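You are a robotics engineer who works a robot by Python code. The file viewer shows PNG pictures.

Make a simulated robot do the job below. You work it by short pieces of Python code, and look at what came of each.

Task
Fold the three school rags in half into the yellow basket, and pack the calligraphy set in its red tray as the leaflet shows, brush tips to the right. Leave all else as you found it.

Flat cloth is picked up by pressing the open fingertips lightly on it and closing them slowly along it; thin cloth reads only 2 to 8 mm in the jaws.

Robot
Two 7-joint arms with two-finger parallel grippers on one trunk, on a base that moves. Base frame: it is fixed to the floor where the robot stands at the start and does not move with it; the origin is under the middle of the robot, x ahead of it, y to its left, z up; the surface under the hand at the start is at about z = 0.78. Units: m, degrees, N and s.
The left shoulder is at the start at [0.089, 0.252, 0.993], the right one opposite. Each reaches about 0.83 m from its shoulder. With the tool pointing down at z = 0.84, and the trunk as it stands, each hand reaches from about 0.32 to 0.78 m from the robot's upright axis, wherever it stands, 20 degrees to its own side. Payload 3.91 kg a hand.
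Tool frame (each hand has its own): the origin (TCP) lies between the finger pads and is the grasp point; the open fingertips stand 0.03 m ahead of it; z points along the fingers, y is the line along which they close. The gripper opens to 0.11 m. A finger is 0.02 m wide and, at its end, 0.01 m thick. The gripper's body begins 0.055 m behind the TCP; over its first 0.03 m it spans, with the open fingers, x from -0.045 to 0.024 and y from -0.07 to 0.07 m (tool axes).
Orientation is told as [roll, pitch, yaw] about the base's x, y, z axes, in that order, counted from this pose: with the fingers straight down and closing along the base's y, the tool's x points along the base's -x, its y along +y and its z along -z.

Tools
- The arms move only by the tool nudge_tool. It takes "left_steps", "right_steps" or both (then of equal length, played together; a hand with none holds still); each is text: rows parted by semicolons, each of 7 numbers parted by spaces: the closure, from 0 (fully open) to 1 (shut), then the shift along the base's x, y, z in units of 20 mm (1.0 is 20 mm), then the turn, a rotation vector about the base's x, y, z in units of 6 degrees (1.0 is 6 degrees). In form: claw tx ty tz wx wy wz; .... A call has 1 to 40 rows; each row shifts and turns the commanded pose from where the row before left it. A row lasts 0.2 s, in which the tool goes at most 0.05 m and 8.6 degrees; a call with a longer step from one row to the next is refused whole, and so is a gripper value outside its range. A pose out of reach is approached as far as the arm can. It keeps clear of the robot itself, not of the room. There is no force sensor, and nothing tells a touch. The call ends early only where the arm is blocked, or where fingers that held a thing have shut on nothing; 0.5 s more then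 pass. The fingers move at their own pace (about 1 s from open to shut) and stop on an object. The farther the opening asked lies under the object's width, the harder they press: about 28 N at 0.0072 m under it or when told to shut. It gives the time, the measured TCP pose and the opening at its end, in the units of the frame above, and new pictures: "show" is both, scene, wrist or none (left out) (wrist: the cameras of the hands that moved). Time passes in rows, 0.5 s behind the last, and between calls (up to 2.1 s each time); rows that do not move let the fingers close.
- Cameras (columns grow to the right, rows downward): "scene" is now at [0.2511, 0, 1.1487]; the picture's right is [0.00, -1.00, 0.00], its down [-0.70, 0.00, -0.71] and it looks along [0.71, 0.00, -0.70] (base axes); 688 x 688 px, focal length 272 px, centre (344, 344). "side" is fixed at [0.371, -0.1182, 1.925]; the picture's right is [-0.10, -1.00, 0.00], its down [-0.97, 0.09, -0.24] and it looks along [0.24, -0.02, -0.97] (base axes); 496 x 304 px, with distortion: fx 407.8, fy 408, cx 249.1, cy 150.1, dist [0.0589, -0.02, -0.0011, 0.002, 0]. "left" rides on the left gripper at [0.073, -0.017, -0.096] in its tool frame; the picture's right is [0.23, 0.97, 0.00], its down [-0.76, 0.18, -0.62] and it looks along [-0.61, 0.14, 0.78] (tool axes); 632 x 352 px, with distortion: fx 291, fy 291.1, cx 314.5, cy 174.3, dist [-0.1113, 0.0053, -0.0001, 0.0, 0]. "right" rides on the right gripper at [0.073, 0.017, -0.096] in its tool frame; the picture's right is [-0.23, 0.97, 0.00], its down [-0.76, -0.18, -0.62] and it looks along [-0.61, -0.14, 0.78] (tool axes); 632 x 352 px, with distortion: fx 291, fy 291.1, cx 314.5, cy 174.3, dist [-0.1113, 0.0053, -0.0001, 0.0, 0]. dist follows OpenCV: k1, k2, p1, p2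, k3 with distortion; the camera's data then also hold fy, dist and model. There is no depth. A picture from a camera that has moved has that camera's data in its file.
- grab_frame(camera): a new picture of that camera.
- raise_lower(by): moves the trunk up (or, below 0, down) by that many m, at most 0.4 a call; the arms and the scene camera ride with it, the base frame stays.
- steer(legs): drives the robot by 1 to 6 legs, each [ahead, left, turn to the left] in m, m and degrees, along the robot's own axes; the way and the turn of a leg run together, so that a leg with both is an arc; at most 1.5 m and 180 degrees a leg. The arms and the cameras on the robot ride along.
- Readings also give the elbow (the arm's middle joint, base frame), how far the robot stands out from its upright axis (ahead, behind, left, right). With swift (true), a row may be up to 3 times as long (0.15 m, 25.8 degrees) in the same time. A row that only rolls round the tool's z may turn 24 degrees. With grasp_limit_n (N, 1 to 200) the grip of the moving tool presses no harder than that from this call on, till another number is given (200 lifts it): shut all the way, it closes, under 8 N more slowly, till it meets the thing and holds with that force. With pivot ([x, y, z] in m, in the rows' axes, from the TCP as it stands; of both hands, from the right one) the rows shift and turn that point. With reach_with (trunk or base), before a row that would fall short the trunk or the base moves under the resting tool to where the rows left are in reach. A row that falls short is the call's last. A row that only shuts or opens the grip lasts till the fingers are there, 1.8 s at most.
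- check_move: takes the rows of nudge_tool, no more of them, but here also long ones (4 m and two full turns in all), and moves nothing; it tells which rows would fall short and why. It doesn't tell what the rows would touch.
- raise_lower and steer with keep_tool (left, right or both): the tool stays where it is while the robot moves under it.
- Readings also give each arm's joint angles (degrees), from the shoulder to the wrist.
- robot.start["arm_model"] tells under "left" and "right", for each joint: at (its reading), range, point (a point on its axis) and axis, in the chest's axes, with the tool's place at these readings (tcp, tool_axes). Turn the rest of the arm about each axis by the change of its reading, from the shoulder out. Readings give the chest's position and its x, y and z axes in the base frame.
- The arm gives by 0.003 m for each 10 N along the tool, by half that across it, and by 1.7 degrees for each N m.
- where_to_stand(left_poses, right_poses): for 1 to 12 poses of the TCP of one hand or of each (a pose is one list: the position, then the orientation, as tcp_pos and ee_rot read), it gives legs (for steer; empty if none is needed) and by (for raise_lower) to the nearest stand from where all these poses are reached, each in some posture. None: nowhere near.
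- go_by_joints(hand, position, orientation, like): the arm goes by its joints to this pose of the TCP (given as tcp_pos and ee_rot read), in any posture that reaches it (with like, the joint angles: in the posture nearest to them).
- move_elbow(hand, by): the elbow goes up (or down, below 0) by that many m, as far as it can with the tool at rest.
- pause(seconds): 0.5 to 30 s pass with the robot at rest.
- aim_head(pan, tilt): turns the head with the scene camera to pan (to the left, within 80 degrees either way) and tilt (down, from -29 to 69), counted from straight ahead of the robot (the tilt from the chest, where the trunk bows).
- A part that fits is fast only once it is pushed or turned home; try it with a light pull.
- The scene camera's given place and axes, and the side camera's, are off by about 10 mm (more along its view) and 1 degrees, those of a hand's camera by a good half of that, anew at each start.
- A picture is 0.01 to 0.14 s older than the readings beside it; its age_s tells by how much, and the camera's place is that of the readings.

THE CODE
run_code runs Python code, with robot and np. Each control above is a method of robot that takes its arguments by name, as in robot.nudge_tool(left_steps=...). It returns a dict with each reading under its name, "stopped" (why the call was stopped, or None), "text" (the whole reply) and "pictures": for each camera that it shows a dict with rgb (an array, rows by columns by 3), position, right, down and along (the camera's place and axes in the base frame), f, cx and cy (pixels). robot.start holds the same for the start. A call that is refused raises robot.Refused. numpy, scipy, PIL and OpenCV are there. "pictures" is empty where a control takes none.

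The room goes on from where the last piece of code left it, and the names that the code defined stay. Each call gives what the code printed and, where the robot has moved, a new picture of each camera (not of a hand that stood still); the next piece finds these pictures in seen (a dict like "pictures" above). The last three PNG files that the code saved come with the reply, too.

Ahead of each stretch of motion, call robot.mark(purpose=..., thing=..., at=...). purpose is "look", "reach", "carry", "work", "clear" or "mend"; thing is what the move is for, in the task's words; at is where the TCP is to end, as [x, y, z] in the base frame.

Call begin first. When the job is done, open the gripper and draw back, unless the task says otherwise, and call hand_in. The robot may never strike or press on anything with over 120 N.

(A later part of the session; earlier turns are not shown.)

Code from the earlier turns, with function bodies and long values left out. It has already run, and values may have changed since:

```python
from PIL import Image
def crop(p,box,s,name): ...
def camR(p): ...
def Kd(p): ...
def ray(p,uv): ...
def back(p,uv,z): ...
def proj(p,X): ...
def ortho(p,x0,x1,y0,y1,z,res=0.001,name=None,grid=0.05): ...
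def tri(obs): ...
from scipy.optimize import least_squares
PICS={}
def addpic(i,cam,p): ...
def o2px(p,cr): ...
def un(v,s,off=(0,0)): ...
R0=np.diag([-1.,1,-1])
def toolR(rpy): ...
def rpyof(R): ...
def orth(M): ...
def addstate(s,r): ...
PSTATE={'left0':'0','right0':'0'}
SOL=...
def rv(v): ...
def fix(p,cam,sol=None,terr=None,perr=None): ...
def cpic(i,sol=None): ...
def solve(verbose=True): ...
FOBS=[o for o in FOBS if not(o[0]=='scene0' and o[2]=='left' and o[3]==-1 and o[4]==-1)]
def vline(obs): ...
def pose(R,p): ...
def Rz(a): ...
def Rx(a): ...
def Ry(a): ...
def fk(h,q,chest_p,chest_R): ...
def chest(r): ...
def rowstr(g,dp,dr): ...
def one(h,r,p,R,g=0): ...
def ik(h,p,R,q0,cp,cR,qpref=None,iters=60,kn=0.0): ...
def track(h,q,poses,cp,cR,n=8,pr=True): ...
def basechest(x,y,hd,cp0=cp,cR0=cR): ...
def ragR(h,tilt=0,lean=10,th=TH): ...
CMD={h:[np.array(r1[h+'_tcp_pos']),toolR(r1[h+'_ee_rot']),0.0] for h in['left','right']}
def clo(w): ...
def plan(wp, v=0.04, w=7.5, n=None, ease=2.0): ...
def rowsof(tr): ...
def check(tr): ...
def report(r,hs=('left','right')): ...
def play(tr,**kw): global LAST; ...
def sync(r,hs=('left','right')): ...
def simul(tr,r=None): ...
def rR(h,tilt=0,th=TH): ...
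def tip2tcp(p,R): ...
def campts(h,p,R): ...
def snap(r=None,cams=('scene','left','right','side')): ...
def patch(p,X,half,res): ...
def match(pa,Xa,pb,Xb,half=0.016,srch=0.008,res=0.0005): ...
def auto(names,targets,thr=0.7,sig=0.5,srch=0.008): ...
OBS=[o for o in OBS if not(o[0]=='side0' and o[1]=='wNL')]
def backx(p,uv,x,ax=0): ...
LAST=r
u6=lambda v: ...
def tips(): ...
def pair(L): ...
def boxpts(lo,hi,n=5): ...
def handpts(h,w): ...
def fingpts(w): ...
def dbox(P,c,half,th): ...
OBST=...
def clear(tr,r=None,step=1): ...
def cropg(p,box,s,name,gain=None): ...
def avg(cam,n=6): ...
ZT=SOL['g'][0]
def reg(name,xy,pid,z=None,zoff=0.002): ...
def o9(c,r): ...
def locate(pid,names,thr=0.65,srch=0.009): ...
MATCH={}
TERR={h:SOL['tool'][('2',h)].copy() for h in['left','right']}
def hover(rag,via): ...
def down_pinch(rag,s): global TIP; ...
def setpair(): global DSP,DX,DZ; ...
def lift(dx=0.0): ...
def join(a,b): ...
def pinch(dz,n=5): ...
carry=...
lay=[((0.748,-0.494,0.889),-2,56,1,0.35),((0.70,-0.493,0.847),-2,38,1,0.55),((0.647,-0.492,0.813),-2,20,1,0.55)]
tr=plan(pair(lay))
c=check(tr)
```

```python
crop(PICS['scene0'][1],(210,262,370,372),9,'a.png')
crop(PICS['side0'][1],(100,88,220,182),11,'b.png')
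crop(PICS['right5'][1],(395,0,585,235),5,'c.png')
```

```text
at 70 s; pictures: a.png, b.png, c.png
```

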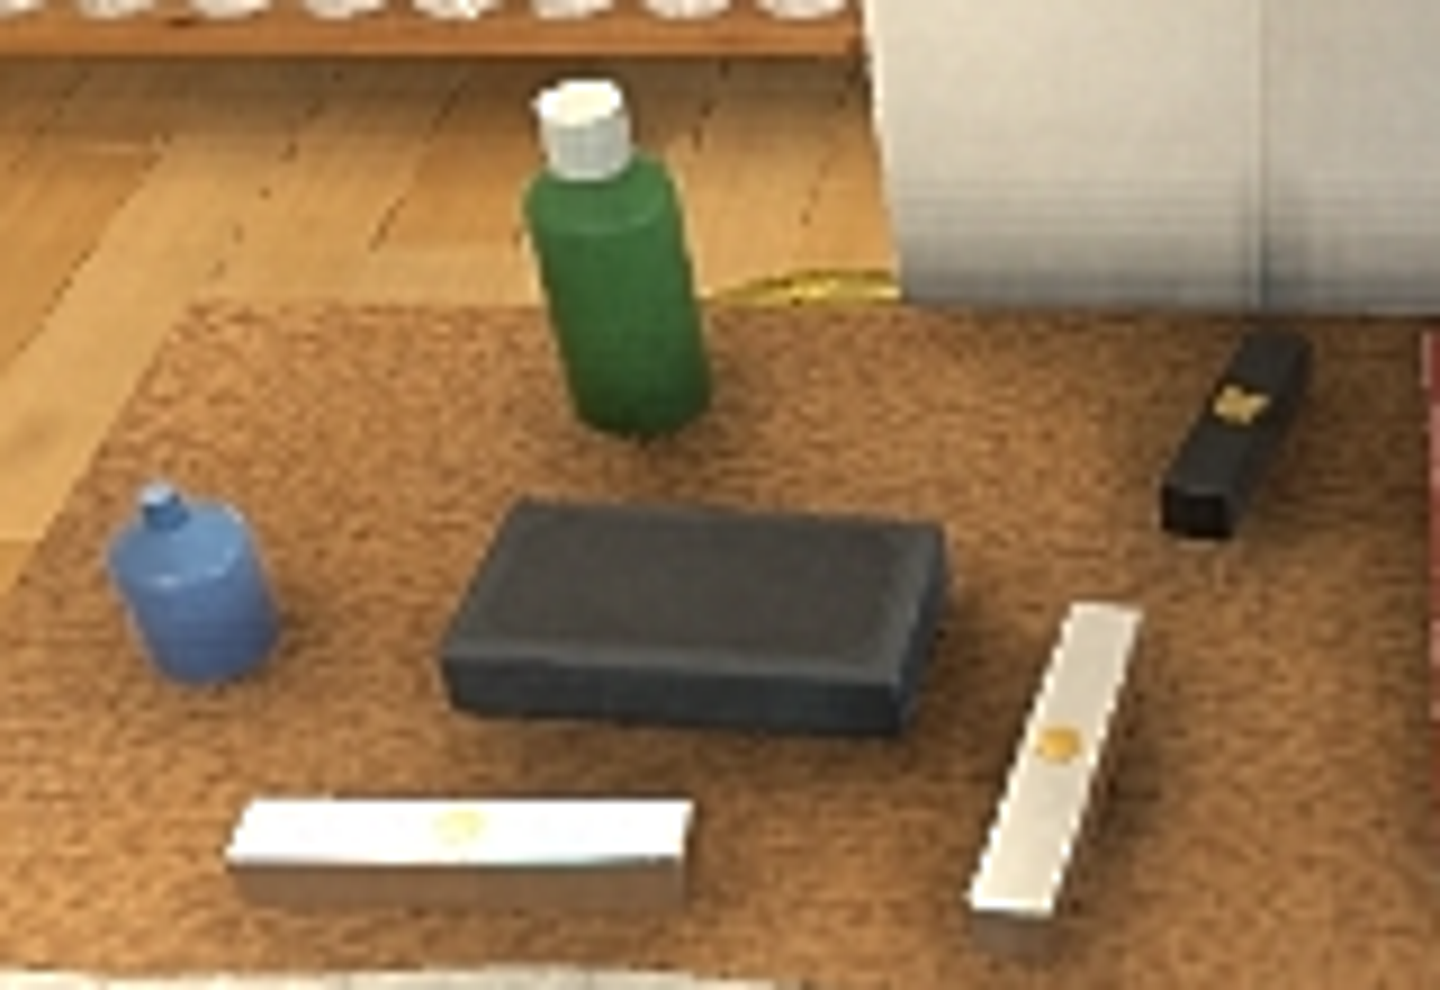

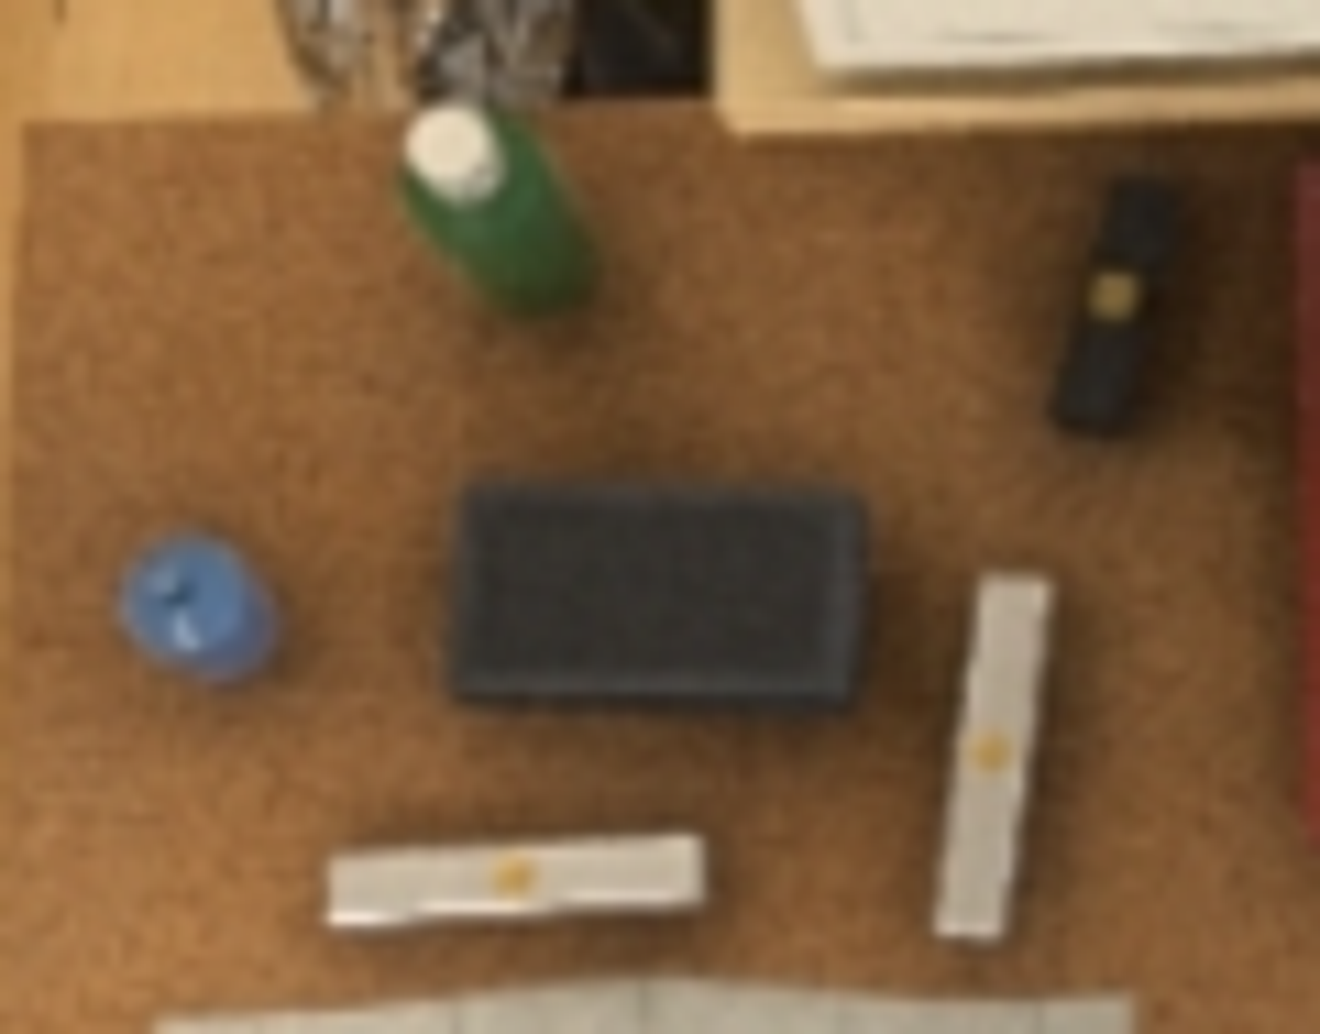

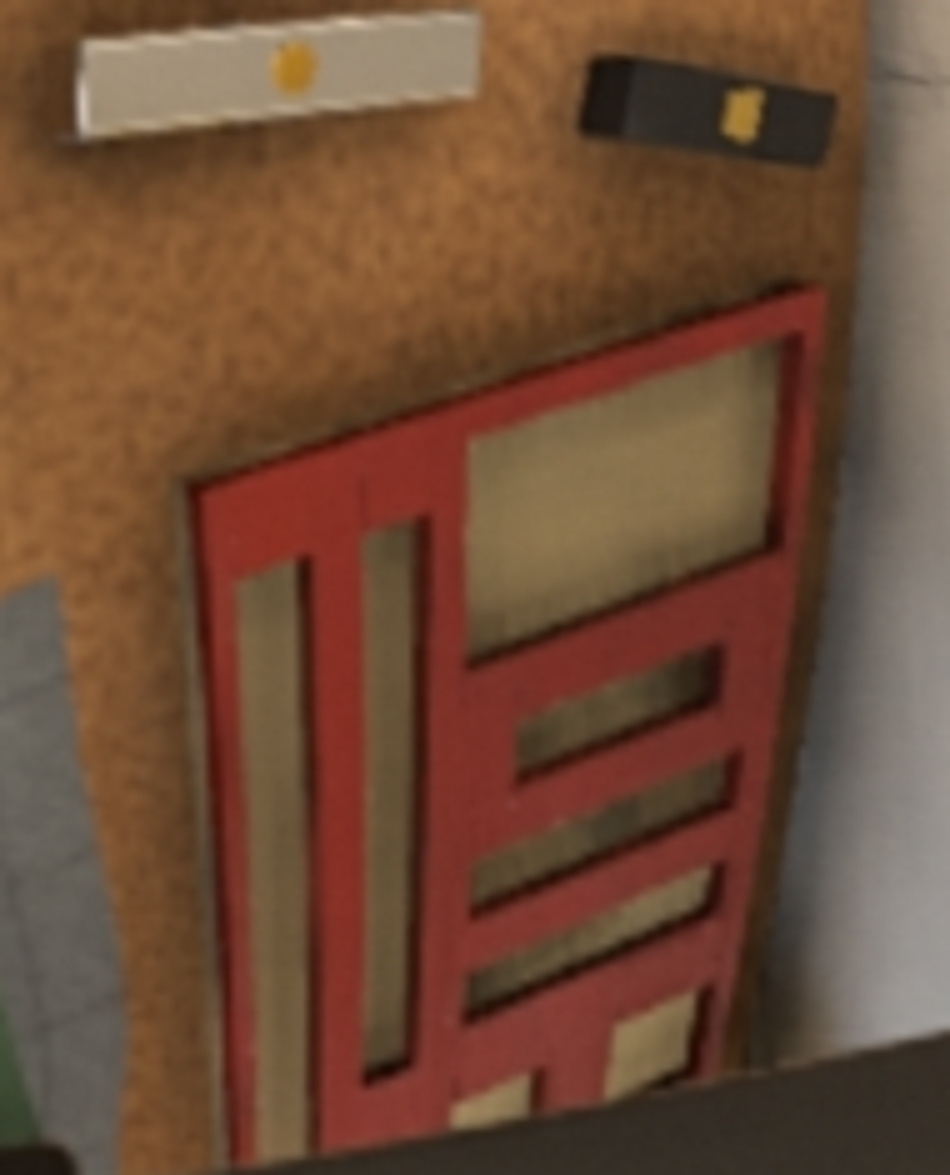

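```python
TO={}
TO['scene5']=(8,(360,270),{'outer':{'NL':(80,548),'NR':(1288,563),'FR':(1030,90)},'stone':{'FR':(318,100),'NR':(355,345),'NL':(113,345)},
'ink':{'FL':(400,136),'FR':(475,136),'NR':(513,302),'NL':(425,303)},'pw1':{'FL':(535,113),'FR':(610,113),'NR':(678,338),'NL':(595,338)},'pw2':{'FL':(676,113),'FR':(752,113),'NR':(838,341),'NL':(752,341)},
'bottle':{'FL':(849,104),'FR':(998,106),'NR':(1042,198),'NL':(890,198)},'drop':{'FL':(927,255),'FR':(1066,256),'NR':(1108,343),'NL':(965,343)},
'teal':{'FL':(174,376),'FR':(886,384),'NR':(906,437),'NL':(176,424)},'brown':{'FL':(182,466),'FR':(1146,481),'NR':(1173,542),'NL':(186,527)}})
TO['scene16']=(8,(190,280),{'outer':{'FL':(192,210),'NL':(76,768),'NR':(1350,556)},'stone':{'FL':(218,220),'FR':(456,190),'NR':(440,472),'NL':(170,513)},
'ink':{'FL':(535,217),'FR':(616,206),'NR':(616,396),'NL':(535,407)},'pw1':{'FL':(686,168),'FR':(762,158),'NR':(783,404),'NL':(698,415)},'pw2':{'FL':(833,147),'FR':(908,137),'NR':(945,380),'NL':(862,392)},
'bottle':{'FL':(1011,115),'FR':(1156,96),'NR':(1178,187),'NL':(1029,205)},'drop':{'FL':(1057,268),'FR':(1195,249),'NR':(1216,340),'NL':(1080,360)},
'teal':{'FL':(223,540),'FR':(987,423),'NR':(998,472),'NL':(216,600)},'brown':{'FL':(205,652),'FR':(1222,489),'NR':(1234,550),'NL':(198,722)}})
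TO['left6']=(5,(110,0),{'stone':{'FR':(110,75),'NR':(553,15),'NL':(597,340),'FL':(174,362)},'outer':{'FL':(158,400),'NL':(938,384)},'teal':{'FL':(636,268),'NL':(722,263)},'brown':{'FL':(792,264),'NL':(897,261)}})
TO['right5']=(5,(395,0),{'outer':{'FL':(826,288),'NL':(198,494)},'stone':{'FL':(805,333),'FR':(782,548),'NR':(468,670),'NL':(469,436)},'ink':{'FL':(724,644),'FR':(718,703),'NR':(517,787),'NL':(517,722)},
'pw1':{'FL':(742,749),'FR':(735,805),'NR':(471,922),'NL':(472,863)},'pw2':{'FL':(725,859),'FR':(718,910),'NR':(466,1028),'NL':(468,975)},'teal':{'FL':(431,514),'NL':(363,535),'FR':(414,1071),'NR':(362,1089)},'brown':{'FL':(312,553),'NL':(237,582)}})
PK=['outer','stone','ink','pw1','pw2','bottle','drop','teal','brown']
SG={'FL':(1,1),'FR':(1,-1),'NL':(-1,1),'NR':(-1,-1)}
def corner(c,size,th,k,z): return np.r_[np.array(c)+(Rz(th)[:2,:2]@(np.array(SG[k])*np.array(size)/2)),z]
init={'outer':(.695,-.19,.19,.27),'stone':(.725,-.098,.105,.06),'ink':(.725,-.157,.07,.02),'pw1':(.722,-.196,.097,.02),'pw2':(.72,-.235,.097,.02),'bottle':(.75,-.296,.04,.04),'drop':(.686,-.293,.035,.035),'teal':(.65,-.165,.02,.175),'brown':(.615,-.187,.022,.22)}
pids=list(TO)
SOL['tool'][('5','right')]=np.array([0.0005,0,0.0035,0,0,0])
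def tres(x):
    out=[]
    for j,pid in enumerate(pids):
        sc,off,D=TO[pid]; cam,p=PICS[pid]; e=x[38+6*j:44+6*j]
        if cam=='scene': q=fix(p,cam,perr=e); out.append(e/np.array([.001]*3+[.002]*3))
        else: q=fix(p,cam,terr=SOL['tool'][(PSTATE[pid],cam)]+e); out.append(e/np.array([.002]*3+[.004]*3))
        for n,C in D.items():
            i=PK.index(n); a=x[2+4*i:6+4*i]
            for k,v in C.items(): out.append((proj(q,corner(a[:2],a[2:],x[0],k,x[1]))-un(v,sc,off))/0.4)
    return np.concatenate(out)
rs=least_squares(tres,np.r_[-2.5,0.787,np.concatenate([init[k] for k in PK]),np.zeros(24)],x_scale=np.r_[1,np.full(61,.01)])
x=rs.x; print('rms',np.sqrt((rs.fun**2).mean()),'th',x[0],'ztop',x[1],np.sqrt(np.diag(np.linalg.inv(rs.jac.T@rs.jac)))[:2]); print(x[38:].reshape(4,6))
TRAY={'th':x[0],'z':x[1]}
for i,k in enumerate(PK): TRAY[k]=x[2+4*i:6+4*i].copy(); print(k,TRAY[k])
s0=cpic('scene0'); sd=cpic('side0'); l6=cpic('left6'); r5=cpic('right5'); s5=cpic('scene5')
print('tray foot', back(s5,un((84,590),8,(360,270)),ZT), 'red lower edge', backx(s5,un((82,567),8,(360,270)),corner(TRAY['outer'][:2],TRAY['outer'][2:],x[0],'NL',0)[0]), backx(s5,un((84,590),8,(360,270)),corner(TRAY['outer'][:2],TRAY['outer'][2:],x[0],'NL',0)[0]))
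a0=lambda v:(s0,un(v,9,(210,262))); b0=lambda v:(sd,un(v,11,(100,88))); c6=lambda v:(l6,un(v,5,(110,0))); d5=lambda v:(r5,un(v,5,(395,0)))
def fitbox(obs,x0):
    def f(x): return np.concatenate([proj(p,corner(x[:2],x[2:4],x[4],k[:2],x[5] if len(k)==2 else ZT))-uv for k,(p,uv) in obs])
    r=least_squares(f,x0,x_scale=[.01,.01,.01,.01,1,.01]); print(r.x,'rms %.2f'%np.sqrt((r.fun**2).mean())); return r.x
OBJ={}
OBJ['stone']=fitbox([('FL',a0((520,499))),('FR',a0((943,523))),('NR',a0((900,682))),('NL',a0((440,655))),('NLb',a0((453,711))),('NRb',a0((900,735))),('FL',b0((460,483))),('FR',b0((862,494))),('NR',b0((850,697))),('NL',b0((447,688))),('FR',c6((568,886)))],[.68,.115,.055,.1,-4,.8])
OBJ['ink']=fitbox([('FL',a0((1250,335))),('FR',a0((1308,338))),('NR',a0((1228,494))),('NL',a0((1163,486))),('NLb',a0((1163,530))),('NRb',a0((1226,537))),('FL',c6((208,595))),('FR',c6((208,542))),('NL',c6((458,683))),('NR',c6((460,620))),('NL',d5((638,58))),('NR',d5((626,137))),('FL',d5((838,97))),('FR',d5((823,166)))],[.75,-.01,.068,.016,-15,.79])
OBJ['pwA']=fitbox([('FL',a0((1072,602))),('FR',a0((1142,609))),('NR',a0((1051,914))),('NL',a0((970,907))),('NLb',a0((974,950))),('FL',d5((480,10))),('FR',d5((479,97))),('NR',d5((88,137))),('NL',d5((84,39))),('FL',c6((637,764))),('FR',c6((637,699))),('FL',b0((980,573))),('FR',b0((1052,579))),('NR',b0((1004,940))),('NL',b0((935,934)))],[.634,.03,.093,.017,-10,.79])
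OBJ['pwB']=fitbox([('FL',a0((250,799))),('FR',a0((694,801))),('NR',a0((682,859))),('NL',a0((226,859))),('NLb',a0((240,903))),('NRb',a0((683,904))),('FL',b0((329,858))),('FR',b0((702,834))),('NR',b0((703,900))),('NL',b0((328,922)))],[.61,.15,.017,.093,0,.79])
print('bottle top',tri([a0((582,101)),b0((452,143))]),'drop top',tri([a0((159,494)),b0((165,582))]))
print('bottle base sides',back(*a0((572,395)),ZT),back(*a0((712,385)),ZT),'front',back(*a0((645,436)),ZT))
print('drop base sides',back(*a0((150,650)),ZT),back(*a0((281,630)),ZT),'front',back(*a0((205,686)),ZT))
```

```text
rms 0.6976997861910441 th -2.4507067376138325 ztop 0.7878237800281914 [0.1014 0.002 ]
[[ 0.0002 -0.      0.0004  0.0019 -0.0005  0.0003]
 [ 0.0004 -0.0003  0.0006  0.0004 -0.0014 -0.0001]
 [-0.0028  0.0002 -0.0036  0.0015  0.0038 -0.0016]
 [ 0.0001  0.0011 -0.0006  0.0048 -0.0014 -0.0013]]
outer [ 0.6954 -0.189   0.1866  0.2699]
stone [ 0.7318 -0.0949  0.1074  0.0608]
ink [ 0.729  -0.1564  0.0715  0.02  ]
pw1 [ 0.7273 -0.1955  0.097   0.02  ]
pw2 [ 0.726  -0.2345  0.0969  0.0202]
bottle [ 0.7553 -0.2947  0.0413  0.0401]
drop [ 0.6918 -0.2924  0.0346  0.0348]
teal [ 0.6545 -0.1625  0.0183  0.1738]
brown [ 0.6195 -0.1857  0.0204  0.2236]
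tray foot [ 0.6042 -0.0514  0.7763] red lower edge [ 0.6079 -0.051   0.7802] [ 0.6079 -0.0518  0.7723]
[ 0.6887  0.1144  0.0577  0.102  -4.7146  0.7945] rms 0.83
[  0.7622  -0.0086   0.0691   0.0158 -18.3501   0.7904] rms 1.53
[ 0.6395  0.0295  0.0957  0.0171 -9.7689  0.7911] rms 1.25
[ 0.6149  0.1527  0.0168  0.0942 -1.1361  0.7902] rms 0.34
bottle top (array([0.7866, 0.1458, 0.8617]), [array([0.3, 0. ]), array([-0.2,  0. ])]) drop top (array([0.6917, 0.2308, 0.8194]), [array([ 0.1, -0. ]), array([-0.,  0.])])
bottle base sides [0.7872 0.1659 0.7763] [0.7909 0.1297 0.7763] front [0.769  0.1436 0.7763]
drop base sides [0.6882 0.2456 0.7763] [0.6948 0.2167 0.7763] front [0.6755 0.2289 0.7763]
at 70 s; pictures: none, as the robot has not moved
```

```python
def gR(az,t,roll=0): return Rz(az)@Rx(roll)@Ry(-t)@Rz(180)@R0
def gpose(xy,zlow,az,t,roll=0):
    # TCP such that the fingertips' lowest corner is at zlow and the contact patch is over xy
    R=gR(az,t,roll); low=R@np.array([-0.009,0,0.0293]); f=Rz(az)@np.array([1,0,0.])
    return np.array([xy[0],xy[1],zlow])-low-f*(0.0015 if t>25 else 0.005),R
OBST['bottle']=((0.787,0.147,0.81),(0.018,0.018,0.036),0); OBST['cap']=((0.787,0.146,0.85),(0.011,0.011,0.013),0)
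OBST['dropper']=((0.692,0.231,0.797),(0.015,0.015,0.023),0)
OBST['farwall']=((0.818+0.1,-0.36,1.0),(0.1,0.45,1.0),-2.6)
c,cr=chest(LAST)
seq=[('stone',(0.689,0.114),-94.7,38),('stoneP',TRAY['stone'][:2],-2.45,38),('ink',(0.762,-0.009),-18,38),('inkP',TRAY['ink'][:2],-2.45,38),('pwA',(0.6395,0.0295),-9.8,38),('pw2P',TRAY['pw2'][:2],-2.45,38),('pwB',(0.615,0.153),-91,38),('pw1P',TRAY['pw1'][:2],-2.45,38),('drop',(0.692,0.231),-2,38),('dropP',TRAY['drop'][:2],-2.45,38),('bottle',(0.787,0.146),-10,48),('bottleP',TRAY['bottle'][:2],-10,48),('brown',(0.46,-0.343),-2,30),('brownP',TRAY['brown'][:2],-92.45,30),('teal',(0.455,-0.02),-5,18),('tealP',TRAY['teal'][:2],-92.45,18)]
q=track('left',LAST['left_joint angles'],[(n,)+gpose(xy,0.80,az,t) for n,xy,az,t in seq],c,cr)
```

```text
left stone [118.  69. -81.  76. -56.  80. -76.] err 0.000 elbow [0.4  0.33 0.98] wrist [0.7  0.24 0.98]
left stoneP [ 125.   42.  -91.  103. -128.   78.   77.] err 0.000 elbow [0.5  0.2  0.99] wrist [ 0.6  -0.09  0.98]
left ink [ 125.   57.  -91.  101. -118.   60.   48.] err 0.000 elbow [0.45 0.28 0.99] wrist [0.64 0.03 0.98]
left inkP [ 125.   32.  -91.   97. -128.   81.   81.] err 0.000 elbow [0.51 0.15 0.99] wrist [ 0.6  -0.15  0.98]
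left pwA [ 125.   71.  -92.  130. -127.   72.   69.] err 0.000 elbow [0.39 0.34 0.99] wrist [0.51 0.05 0.98]
left pw2P [ 125.   19.  -91.   86. -129.   82.   82.] err 0.000 elbow [0.52 0.07 0.99] wrist [ 0.6  -0.23  0.98]
left pwB [122.  85. -88.  94. -54.  75. -73.] err 0.000 elbow [0.32 0.38 0.99] wrist [0.62 0.28 0.98]
left pw1P [ 126.   26.  -92.   92. -128.   81.   82.] err 0.000 elbow [0.52 0.11 0.99] wrist [ 0.6  -0.19  0.98]
left drop [ 126.   90.  -93.  112. -115.   57.   41.] err 0.000 elbow [0.29 0.39 0.99] wrist [0.56 0.24 0.98]
left dropP [ 126.   10.  -92.   83. -128.   85.   87.] err 0.000 elbow [0.52 0.02 0.99] wrist [ 0.56 -0.29  0.98]
left bottle [ 125.   74.  -96.  100. -123.   44.   45.] err 0.000 elbow [0.38 0.35 0.99] wrist [0.63 0.17 0.95]
left bottleP [ 124.   12.  -93.   78. -139.   73.   80.] err 0.000 elbow [0.52 0.03 0.98] wrist [ 0.6  -0.27  0.95]
left brown [ 121.   -5.  -86.  103. -122.  110.  113.] err 0.000 elbow [ 0.49 -0.06  0.96] wrist [ 0.36 -0.34  0.99]
left brownP [119.  41. -80.  99. -83.  68. -23.] err 0.000 elbow [0.5  0.2  0.96] wrist [ 0.62 -0.08  0.99]
left teal [ 115.   55.  -72.  141. -101.  102.   92.] err 0.043 elbow [0.46 0.27 0.96] wrist [ 0.44 -0.03  1.02]
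left tealP [115.  35. -70.  89. -92.  87. -26.] err 0.019 elbow [0.51 0.16 0.95] wrist [ 0.66 -0.1   1.01]
at 70 s; pictures: none, as the robot has not moved
```

```python
def merge(*trs):
    out={}
    for t in trs: out.update(t)
    n=max(len(v) for v in out.values())
    return {h:v+[v[-1]]*(n-len(v)) for h,v in out.items()}
g=clo(0.022)
CG={h:CMD[h][2] for h in CMD}
for h in CMD: CMD[h][2]=g
wp=pair([((0.643,-0.492,0.84),-2,20,g,0.6),((0.60,-0.48,0.878),-2,18,clo(0.03),0.9)])
TERR['left']=np.array([-0.003,0,-0.0025,0,0,0])
pS,RS=gpose(OBJ['stone'][:2],0.815,-94.7,38); pS=pS-TERR['left'][:3]
wl=wp['left']+[((0.58,-0.12,0.90),gR(-92,22),clo(0.05),1),((0.665,0.10,0.885),gR(-94,36),clo(0.075),1),(pS,RS,clo(0.078),0.7)]
wr=wp['right']+[((0.47,-0.56,0.90),rR('right',5,-2),clo(0.035),0.8)]
tr=merge(plan({'left':wl}),plan({'right':wr}))
for h in CMD: CMD[h][2]=CG[h]
clear(tr); c=check(tr); print(c)
print([round(np.min(np.linalg.norm(campts('left',*a[:2])[:,None]-campts('right',*b[:2])[None],axis=2)),3) for a,b in zip(tr['left'],tr['right'])][:10])
```

```text
left 19 rows, ik err 0.000 qmin [117.  -5. -95.  60. -99.  77. -75.] qmax [139.  71. -76. 110. -58.  84.  -4.] elbow [0.4  0.32 0.98] {'rimN/fing': (12, 0), 'rimL/fing': (32, 0), 'table/fing': (36, 0), 'shelf/hand': (26, 14), 'cap/hand': (19, 18), 'bottle/hand': (28, 18), 'bottle/fing': (20, 18), 'cap/fing': (26, 18)}
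right 19 rows, ik err 0.000 qmin [133.  44. -97.  76. -85.  68. -71.] qmax [144.  59. -96. 106. -76.  88. -55.] elbow [ 0.18 -0.72  1.05] {'rwall/fore': (22, 0), 'rimN/fing': (9, 0), 'rimR/fing': (36, 0), 'table/fing': (30, 0)}
every row is in reach
[np.float64(0.038), np.float64(0.038), np.float64(0.035), np.float64(0.042), np.float64(0.072), np.float64(0.114), np.float64(0.166), np.float64(0.219), np.float64(0.271), np.float64(0.319)]
at 70 s; pictures: scene, side
```

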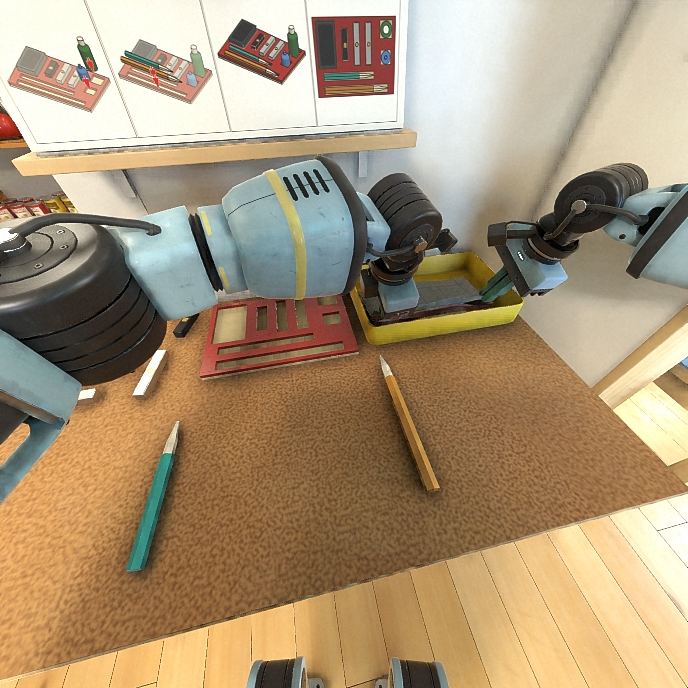

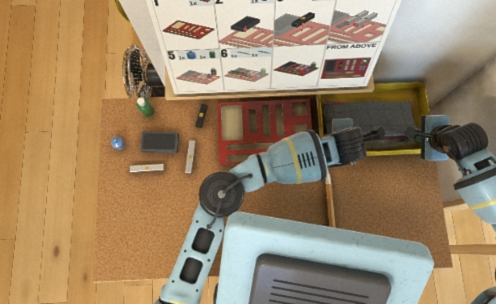

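```python
robot.mark(purpose="clear",thing="gray school rag",at=list(map(float,tr['right'][-1][0])))
r=play({h:[(CMD[h][0],CMD[h][1],g)] for h in CMD})
robot.mark(purpose="reach",thing="inkstone",at=[0.691,0.126,0.813])
r=play(tr); s=snap()
a=ortho(cpic('side'+s),0.58,0.82,-0.67,-0.33,0.79,0.0003,None,0.02)
Image.fromarray(np.clip(a*1.4,0,255).astype(np.uint8)).save('a.png')
cropg(PICS['scene'+s][1],(335,240,535,355),7,'b.png')
crop(PICS['left'+s][1],(0,0,632,260),2.4,'c.png')
```

```text
t 70.8 stopped None base [0.0423, -0.1489, -14.2] chest [0.11, -0.1687, 1.0055]
left [0.6413, -0.3873, 0.8433] d(mm) [-0.2  0.3 -0.2] dR [0.1 0.  0.1] w 0.0222 q [132.6, -5.3, -95.8, 59.9, -99.3, 76.7, -11.8] elbow [0.489, -0.0672, 1.028]
right [0.6322, -0.5957, 0.8354] d(mm) [ 0.  -0.  -1.1] dR [ 0.2 -0.1 -0.1] w 0.0222 q [132.4, 43.8, -97.3, 76.1, -84.7, 67.0, -71.3] elbow [0.2652, -0.683, 1.0191]
t 75.1 stopped None base [0.0422, -0.1489, -14.2] chest [0.1103, -0.1687, 1.0043]
left [0.692, 0.1272, 0.8455] d(mm) [-0.7  0.4 -0.6] dR [0.3 0.2 0. ] w 0.0783 q [117.9, 68.3, -77.5, 75.6, -57.9, 83.4, -74.5] elbow [0.4048, 0.3251, 0.9771]
right [0.4695, -0.5598, 0.8993] d(mm) [-0.5  0.2 -0.7] dR [ 0.  -0.3 -0. ] w 0.0333 q [144.8, 59.2, -97.5, 106.6, -75.7, 87.2, -54.9] elbow [0.1798, -0.725, 1.052]
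snap 18
at 75 s; pictures: scene, right, left, side, a.png, b.png, c.png
```

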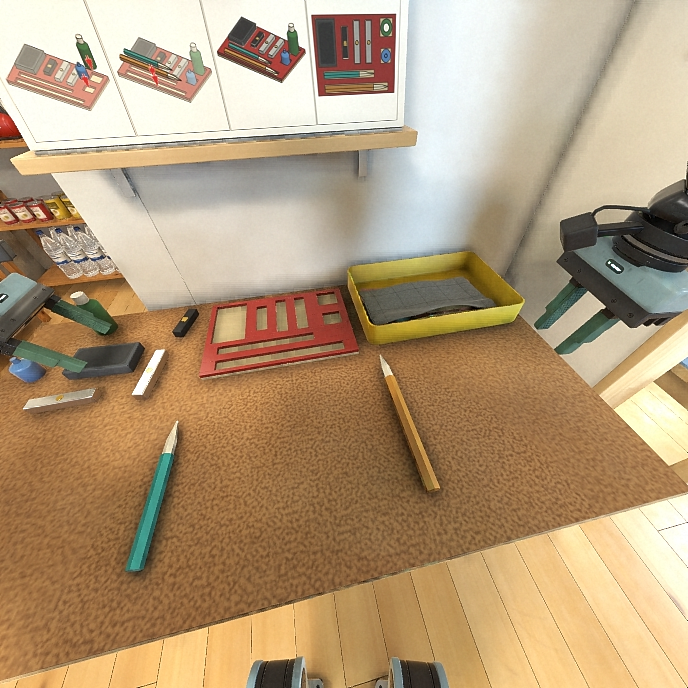

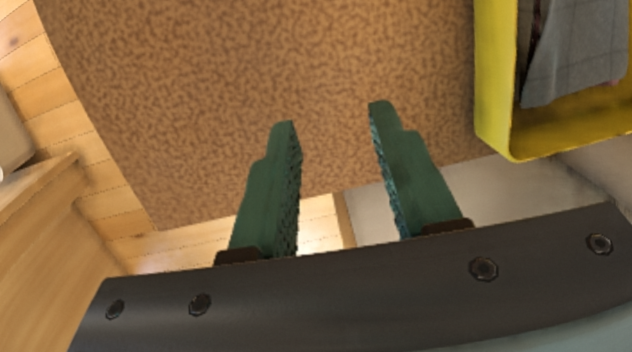

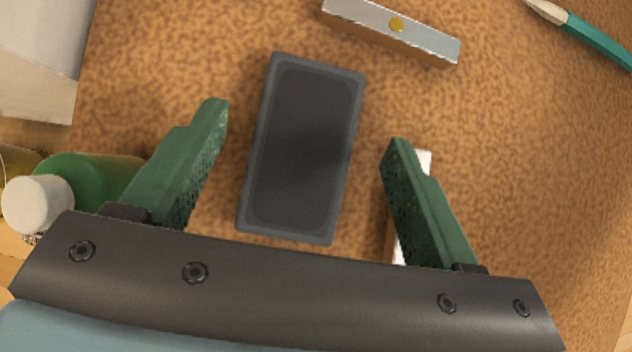

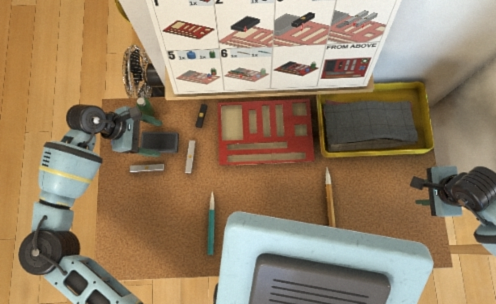

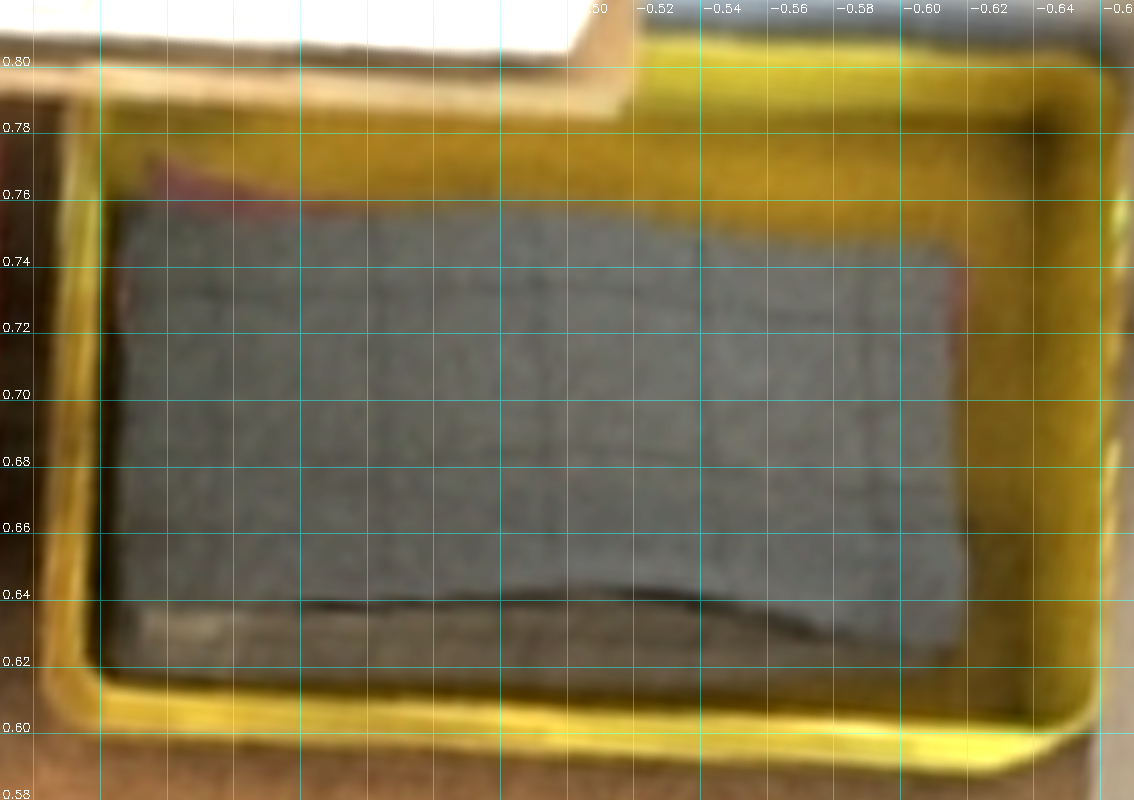

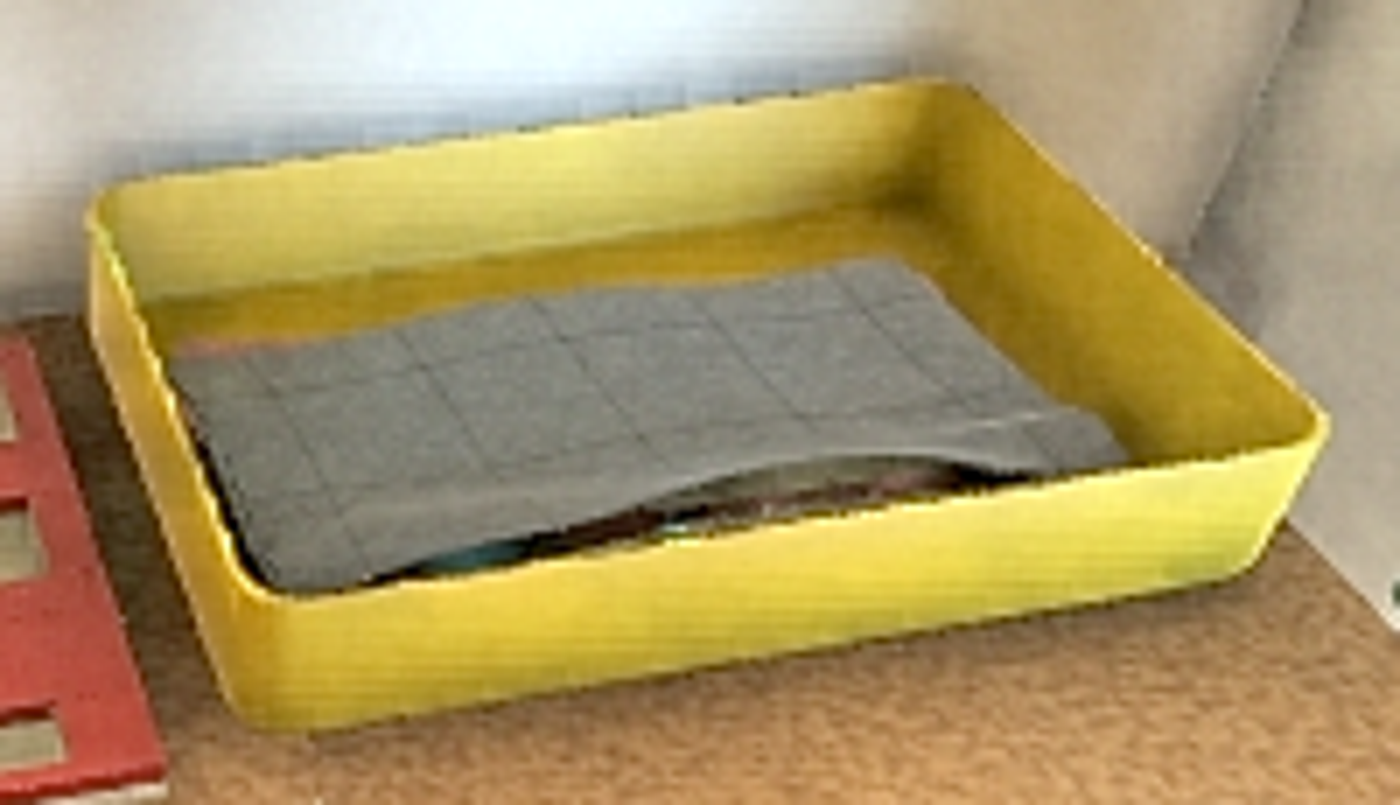

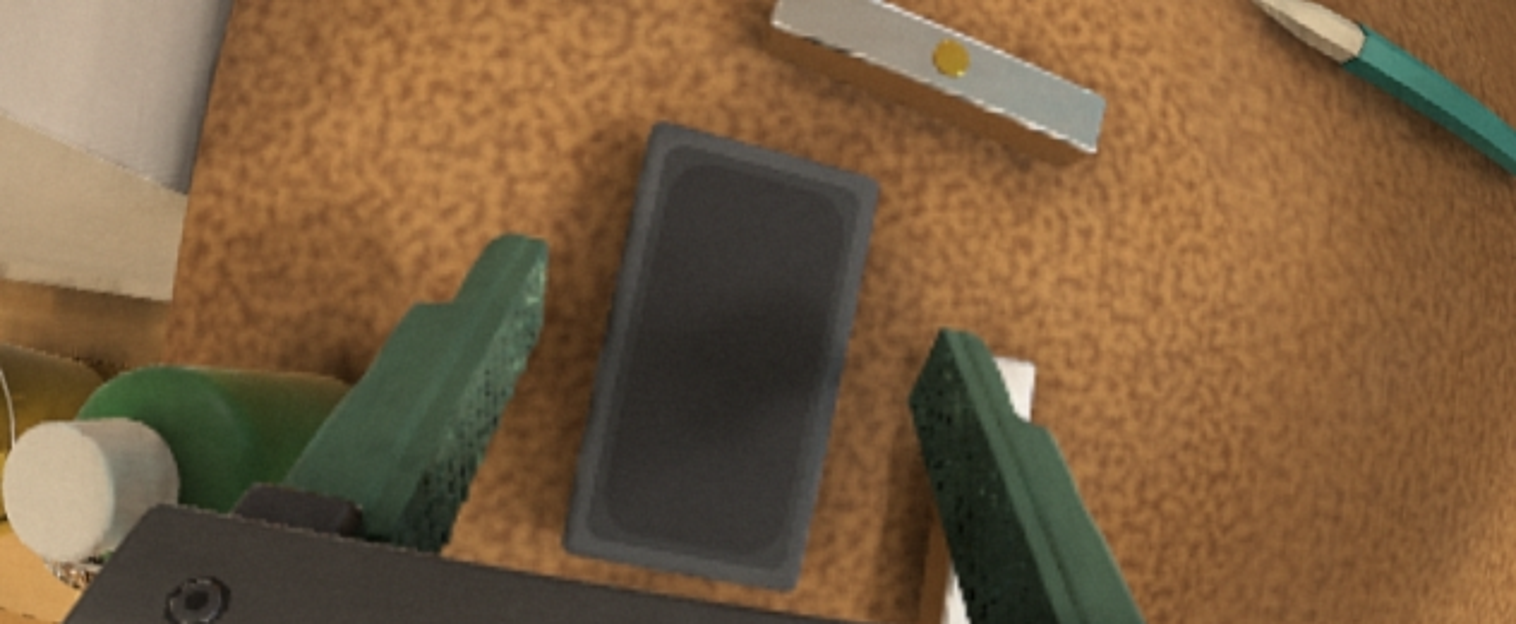

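```python
import time
def A_(pid,sc,off,D,sig=0.5):
    for k,v in D.items(): OBS.append((pid,k,un(v,sc,off),sig))
A_('scene0',9,(210,262),{'sFL':(520,499),'sFR':(943,523),'sNR':(900,682),'sNL':(440,655),'aFL':(1072,602),'aFR':(1142,609),'aNR':(1051,914),'aNL':(970,907),'bFR':(694,801),'bNR':(682,859),'cap':(582,101)})
A_('side0',11,(100,88),{'sFL':(460,483),'sFR':(862,494),'sNR':(850,697),'sNL':(447,688),'aFL':(980,573),'aFR':(1052,579),'aNR':(1004,940),'aNL':(935,934),'bFR':(702,834),'bNR':(703,900),'cap':(452,143)})
A_('left6',5,(110,0),{'sFR':(568,886),'aFL':(637,764),'aFR':(637,699),'ink':(324,607)})
A_('right5',5,(395,0),{'aFL':(480,10),'aFR':(479,97),'aNR':(88,137),'aNL':(84,39),'k2':(295,68),'ink':(743,116)})
A_('left18',2.4,(0,0),{'sFR':(657,120),'sNR':(881,183),'sNL':(795,593),'sFL':(563,549),'aFL':(772,22),'aNL':(1096,152),'aNR':(1106,99),'k2':(951,58),'bNR':(1035,363),'cap':(58,492)},0.6)
TT=0
for pid,(sc,off,D) in TO.items():
    for n in ['stone','outer']:
        for k,v in D[n].items():
            nm='T'+n+k; OBS.append((pid,nm,un(v,sc,off),0.5)); SOL['pts'].setdefault(nm,corner(TRAY[n][:2],TRAY[n][2:],TRAY['th'],k,TRAY['z']))
for sx,sy,v in [(1,-1,(548,243)),(1,1,(942,330)),(-1,1,(909,401))]: FOBS.append(('left18','18','left',sx,sy,un(v,2.4),1.0))
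for pid in ['left10','right10','left13','right13']:
    for n,uv in MATCH[pid]: OBS.append((pid,n,uv,0.5))
SOL['tool'][('18','left')]=TERR['left'].copy()
cnt={}
for o in OBS: cnt[o[1]]=cnt.get(o[1],0)+1
t0=time.time()
keep=OBS; OBS=[o for o in OBS if cnt[o[1]]>1]
auto(['gFL','gFR','gNL','gNR','pFL','pFR','pNL','pNR'],['scene9'],thr=0.75)
solve(); print(time.time()-t0)
for n in['sFL','sFR','sNR','sNL','aFL','aFR','aNR','aNL','bFR','bNR','cap','k1','k2','ink','TstoneFL','TstoneFR','TstoneNR','TstoneNL']: print(n,SOL['pts'][n])
```

```text
scene9 ['gFL 0.91', 'gFR 0.79', 'gNL 0.76', 'gNR 0.88', 'pFL 0.88', 'pFR 0.89', 'pNL 0.75', 'pNR 0.92']
left0 18 rms 0.69 [('fl1-1', (np.float64(-1.6), np.float64(1.9))), ('fl-1-1', (np.float64(-2.3), np.float64(1.7)))]
left10 5 rms 0.02 []
left13 6 rms 0.05 []
left18 13 rms 0.73 [('fl11', (np.float64(0.5), np.float64(-2.0))), ('fl-11', (np.float64(0.5), np.float64(-2.5)))]
left2 11 rms 0.49 []
left6 11 rms 0.22 []
right0 13 rms 0.37 []
right10 6 rms 0.10 []
right13 6 rms 0.18 []
right2 12 rms 0.89 [('fr-1-1', (np.float64(0.1), np.float64(-1.6))), ('fr11', (np.float64(-2.2), np.float64(-0.5))), ('fr-11', (np.float64(-0.3), np.float64(2.9)))]
right5 12 rms 0.29 []
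right6 3 rms 0.42 []
scene0 39 rms 0.42 [('pNL', (np.float64(-0.9), np.float64(-2.2)))]
scene1 11 rms 0.73 [('fr1-1', (np.float64(-2.2), np.float64(0.9)))]
scene16 7 rms 0.15 []
scene2 16 rms 0.28 []
scene5 5 rms 0.16 []
scene6 8 rms 0.32 []
scene9 26 rms 0.20 []
side0 35 rms 0.37 [('tNR', (np.float64(-0.7), np.float64(1.7)))]
scene [ 10.5581 -10.4385   5.3852] [ 0.9061 -0.9064  0.6115]
side [ 2.9119  5.3594 -0.0838] [-0.1205 -0.2998 -0.4898]
left [ 0.6291 -0.9279  4.4568] [-0.0511  0.7535 -0.2616]
right [-7.4328  0.6092  9.4088] [-0.3141 -0.4791  0.4852]
('0', 'left') [-2.0875  0.4153 -3.1013] [ 0.4545  0.1145 -0.0036]
('0', 'right') [-1.3788 -1.5489  2.3482] [-0.0004 -0.1185 -0.0193]
('10', 'left') [ 1.1523  1.2501 -1.514 ] [ 0.0307 -0.0478  0.0123]
('10', 'right') [ 2.2443 -0.6028  4.4141] [-0.0442 -0.1133 -0.0211]
('13', 'left') [-3.0014  1.0364 -1.6733] [0.0172 0.0635 0.0622]
('13', 'right') [ 0.988  -0.6253  2.9682] [-0.0361  0.1784 -0.0084]
('18', 'left') [-1.4576 -1.1039 -1.6626] [ 0.1155  0.0343 -0.0686]
('2', 'left') [-3.0671 -0.5075 -2.4383] [-0.0236  0.1211 -0.0388]
('2', 'right') [1.4416 0.0441 2.8409] [-0.0022 -0.0492 -0.1929]
('5', 'right') [ 0.1672 -0.2209  1.6311] [ 0.09   -0.1427 -0.0841]
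('6', 'left') [-1.8307  1.4666 -5.4056] [ 0.0077 -0.058  -0.3193]
('6', 'right') [1.2671 0.7461 4.5857] [ 0.0692  0.1342 -0.0083]
g [0.7757 0.0091 0.0292] sd [0.0012 0.0001 0.0009]
8.179712295532227
sFL [0.7223 0.1624 0.7941]
sFR [0.711  0.0597 0.7935]
sNR [0.6552 0.0662 0.7939]
sNL [0.6662 0.1687 0.7948]
aFL [0.6861 0.0288 0.7905]
aFR [0.6826 0.0123 0.7917]
aNR [0.5912 0.0292 0.7906]
aNL [0.5938 0.0459 0.7912]
bFR [0.623  0.1052 0.7913]
bNR [0.6066 0.1054 0.7906]
cap [0.7881 0.1466 0.8615]
k1 [0.6156 0.1525 0.791 ]
k2 [0.6385 0.0291 0.7915]
ink [ 0.7598 -0.0102  0.7909]
TstoneFL [ 0.7823 -0.0682  0.7916]
TstoneFR [ 0.7824 -0.1285  0.7889]
TstoneNR [ 0.676  -0.1241  0.7886]
TstoneNL [ 0.6791 -0.0635  0.7872]
at 75 s; pictures: none, as the robot has not moved
```

```python
ZT=SOL['g'][0]; TRAY['z']=ZT+0.012
OBST['table']=((0.56,-0.18,ZT-0.1),(0.255,0.47,0.1),-2.6)
E=SOL['tool'][('18','left')].copy(); TERR['left']=E
def rot_obj(p,R,c0,az0,c1,az1):
    D=Rz(az1-az0); return np.array(c1)+D@(np.array(p)-np.array(c0)),D@R
pG,RG=gpose((0.6887,0.1143),ZT+0.0055,-96.2,38)
tr=plan({'left':[(pG-E[:3]+[0,0,0.012],RG,clo(0.072),0.5),(pG-E[:3],RG,clo(0.07),0.3)]}); clear(tr)
robot.mark(purpose="reach",thing="inkstone",at=list(map(float,pG-E[:3])))
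r=play(tr)
r=play({'left':[(CMD['left'][0],CMD['left'][1],1.0)]},grasp_limit_n=25)
s=snap(cams=('left',))
```

```text
left 4 rows, ik err 0.000 qmin [114.  68. -78.  75. -58.  81. -79.] qmax [117.  68. -78.  75. -57.  83. -76.] elbow [0.41 0.32 0.97] {'table/fing': (6, 3), 'bottle/hand': (3, 3), 'bottle/fing': (20, 0), 'cap/hand': (9, 3), 'cap/fing': (26, 0), 'dropper/hand': (18, 3)}
t 76.3 stopped None base [0.0423, -0.1489, -14.2] chest [0.1103, -0.1687, 1.0042]
left [0.6912, 0.1283, 0.8108] d(mm) [-0.3  0.5 -0.7] dR [-0.2  0.3  0. ] w 0.0699 q [113.8, 67.8, -77.8, 74.4, -57.2, 81.1, -79.1] elbow [0.4059, 0.323, 0.9659]
t 77.2 stopped None base [0.0423, -0.1489, -14.2] chest [0.1103, -0.1687, 1.0042]
left [0.6913, 0.1283, 0.8107] d(mm) [-0.2  0.5 -0.8] dR [-0.2  0.1 -0.1] w 0.0576 q [113.7, 67.9, -77.8, 74.5, -57.2, 80.9, -79.2] elbow [0.4059, 0.323, 0.9659]
snap 19
at 77 s; pictures: scene, left, side
```

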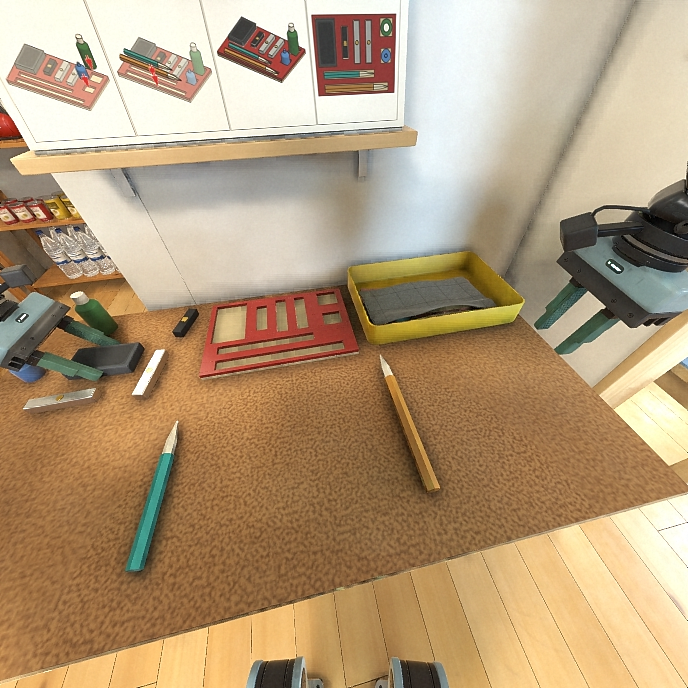

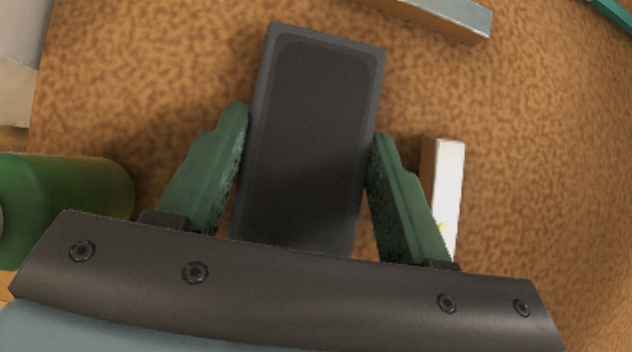

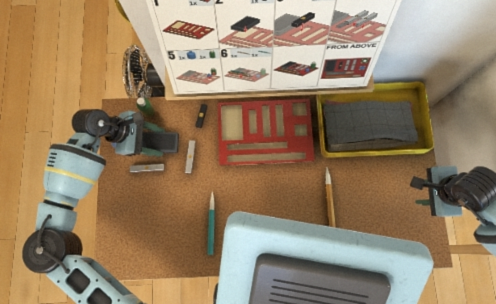

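```python
HELD={}
def hold(c,az,h='left'):
    # object frame (origin at bottom centre, in told coordinates) relative to the tool as it stands
    p=np.array(LAST[h+'_tcp_pos']); R=toolR(LAST[h+'_ee_rot'])
    HELD[h]=(R.T@(np.array(c)-p),R.T@Rz(az))
def tool_for(c,az,h='left',Robj=None):
    o,Ro=HELD[h]; R=(Rz(az) if Robj is None else Robj)@Ro.T
    return np.array(c)-R@o,R
hold(np.array([0.6887,0.1143,ZT])-E[:3],-96.2)
EP=np.array([-0.001,0.001,-0.002])
pk=TRAY['stone']
W=[tool_for((0.687,0.113,ZT+0.03),-96.2)+(1,0.6),tool_for((0.69,0.03,ZT+0.042),-55)+(1,1),tool_for((0.722,-0.075,ZT+0.036),-10)+(1,1),tool_for(np.array([pk[0],pk[1],ZT+0.022])-EP,TRAY['th'])+(1,0.6)]
tr=plan({'left':W}); clear(tr); c=check(tr); print(c)
if c.startswith('every'):
    robot.mark(purpose="carry",thing="inkstone into the red tray",at=list(map(float,W[-1][0]-[0,0,0.015])))
    r=play(tr); s=snap()
    crop(PICS['left'+s][1],(0,0,632,270),2.4,'c.png')
```

```text
left 16 rows, ik err 0.000 qmin [ 115.   42.  -87.   75. -129.   55.  -78.] qmax [123.  74. -77. 112. -57.  83.  76.] elbow [0.5  0.2  0.98] {'table/fing': (13, 0), 'bottle/hand': (6, 0), 'cap/hand': (10, 0), 'dropper/hand': (22, 0)}
every row is in reach
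t 80.8 stopped None base [0.0422, -0.1489, -14.2] chest [0.1104, -0.1686, 1.0046]
left [0.7198, -0.0947, 0.8323] d(mm) [-0.1  0.9 -0.7] dR [-0.2  0.1 -0.3] w 0.0576 q [122.8, 42.0, -87.5, 103.2, -128.9, 79.6, 75.6] elbow [0.495, 0.2011, 0.9789]
snap 20
at 81 s; pictures: scene, left, side, c.png
```

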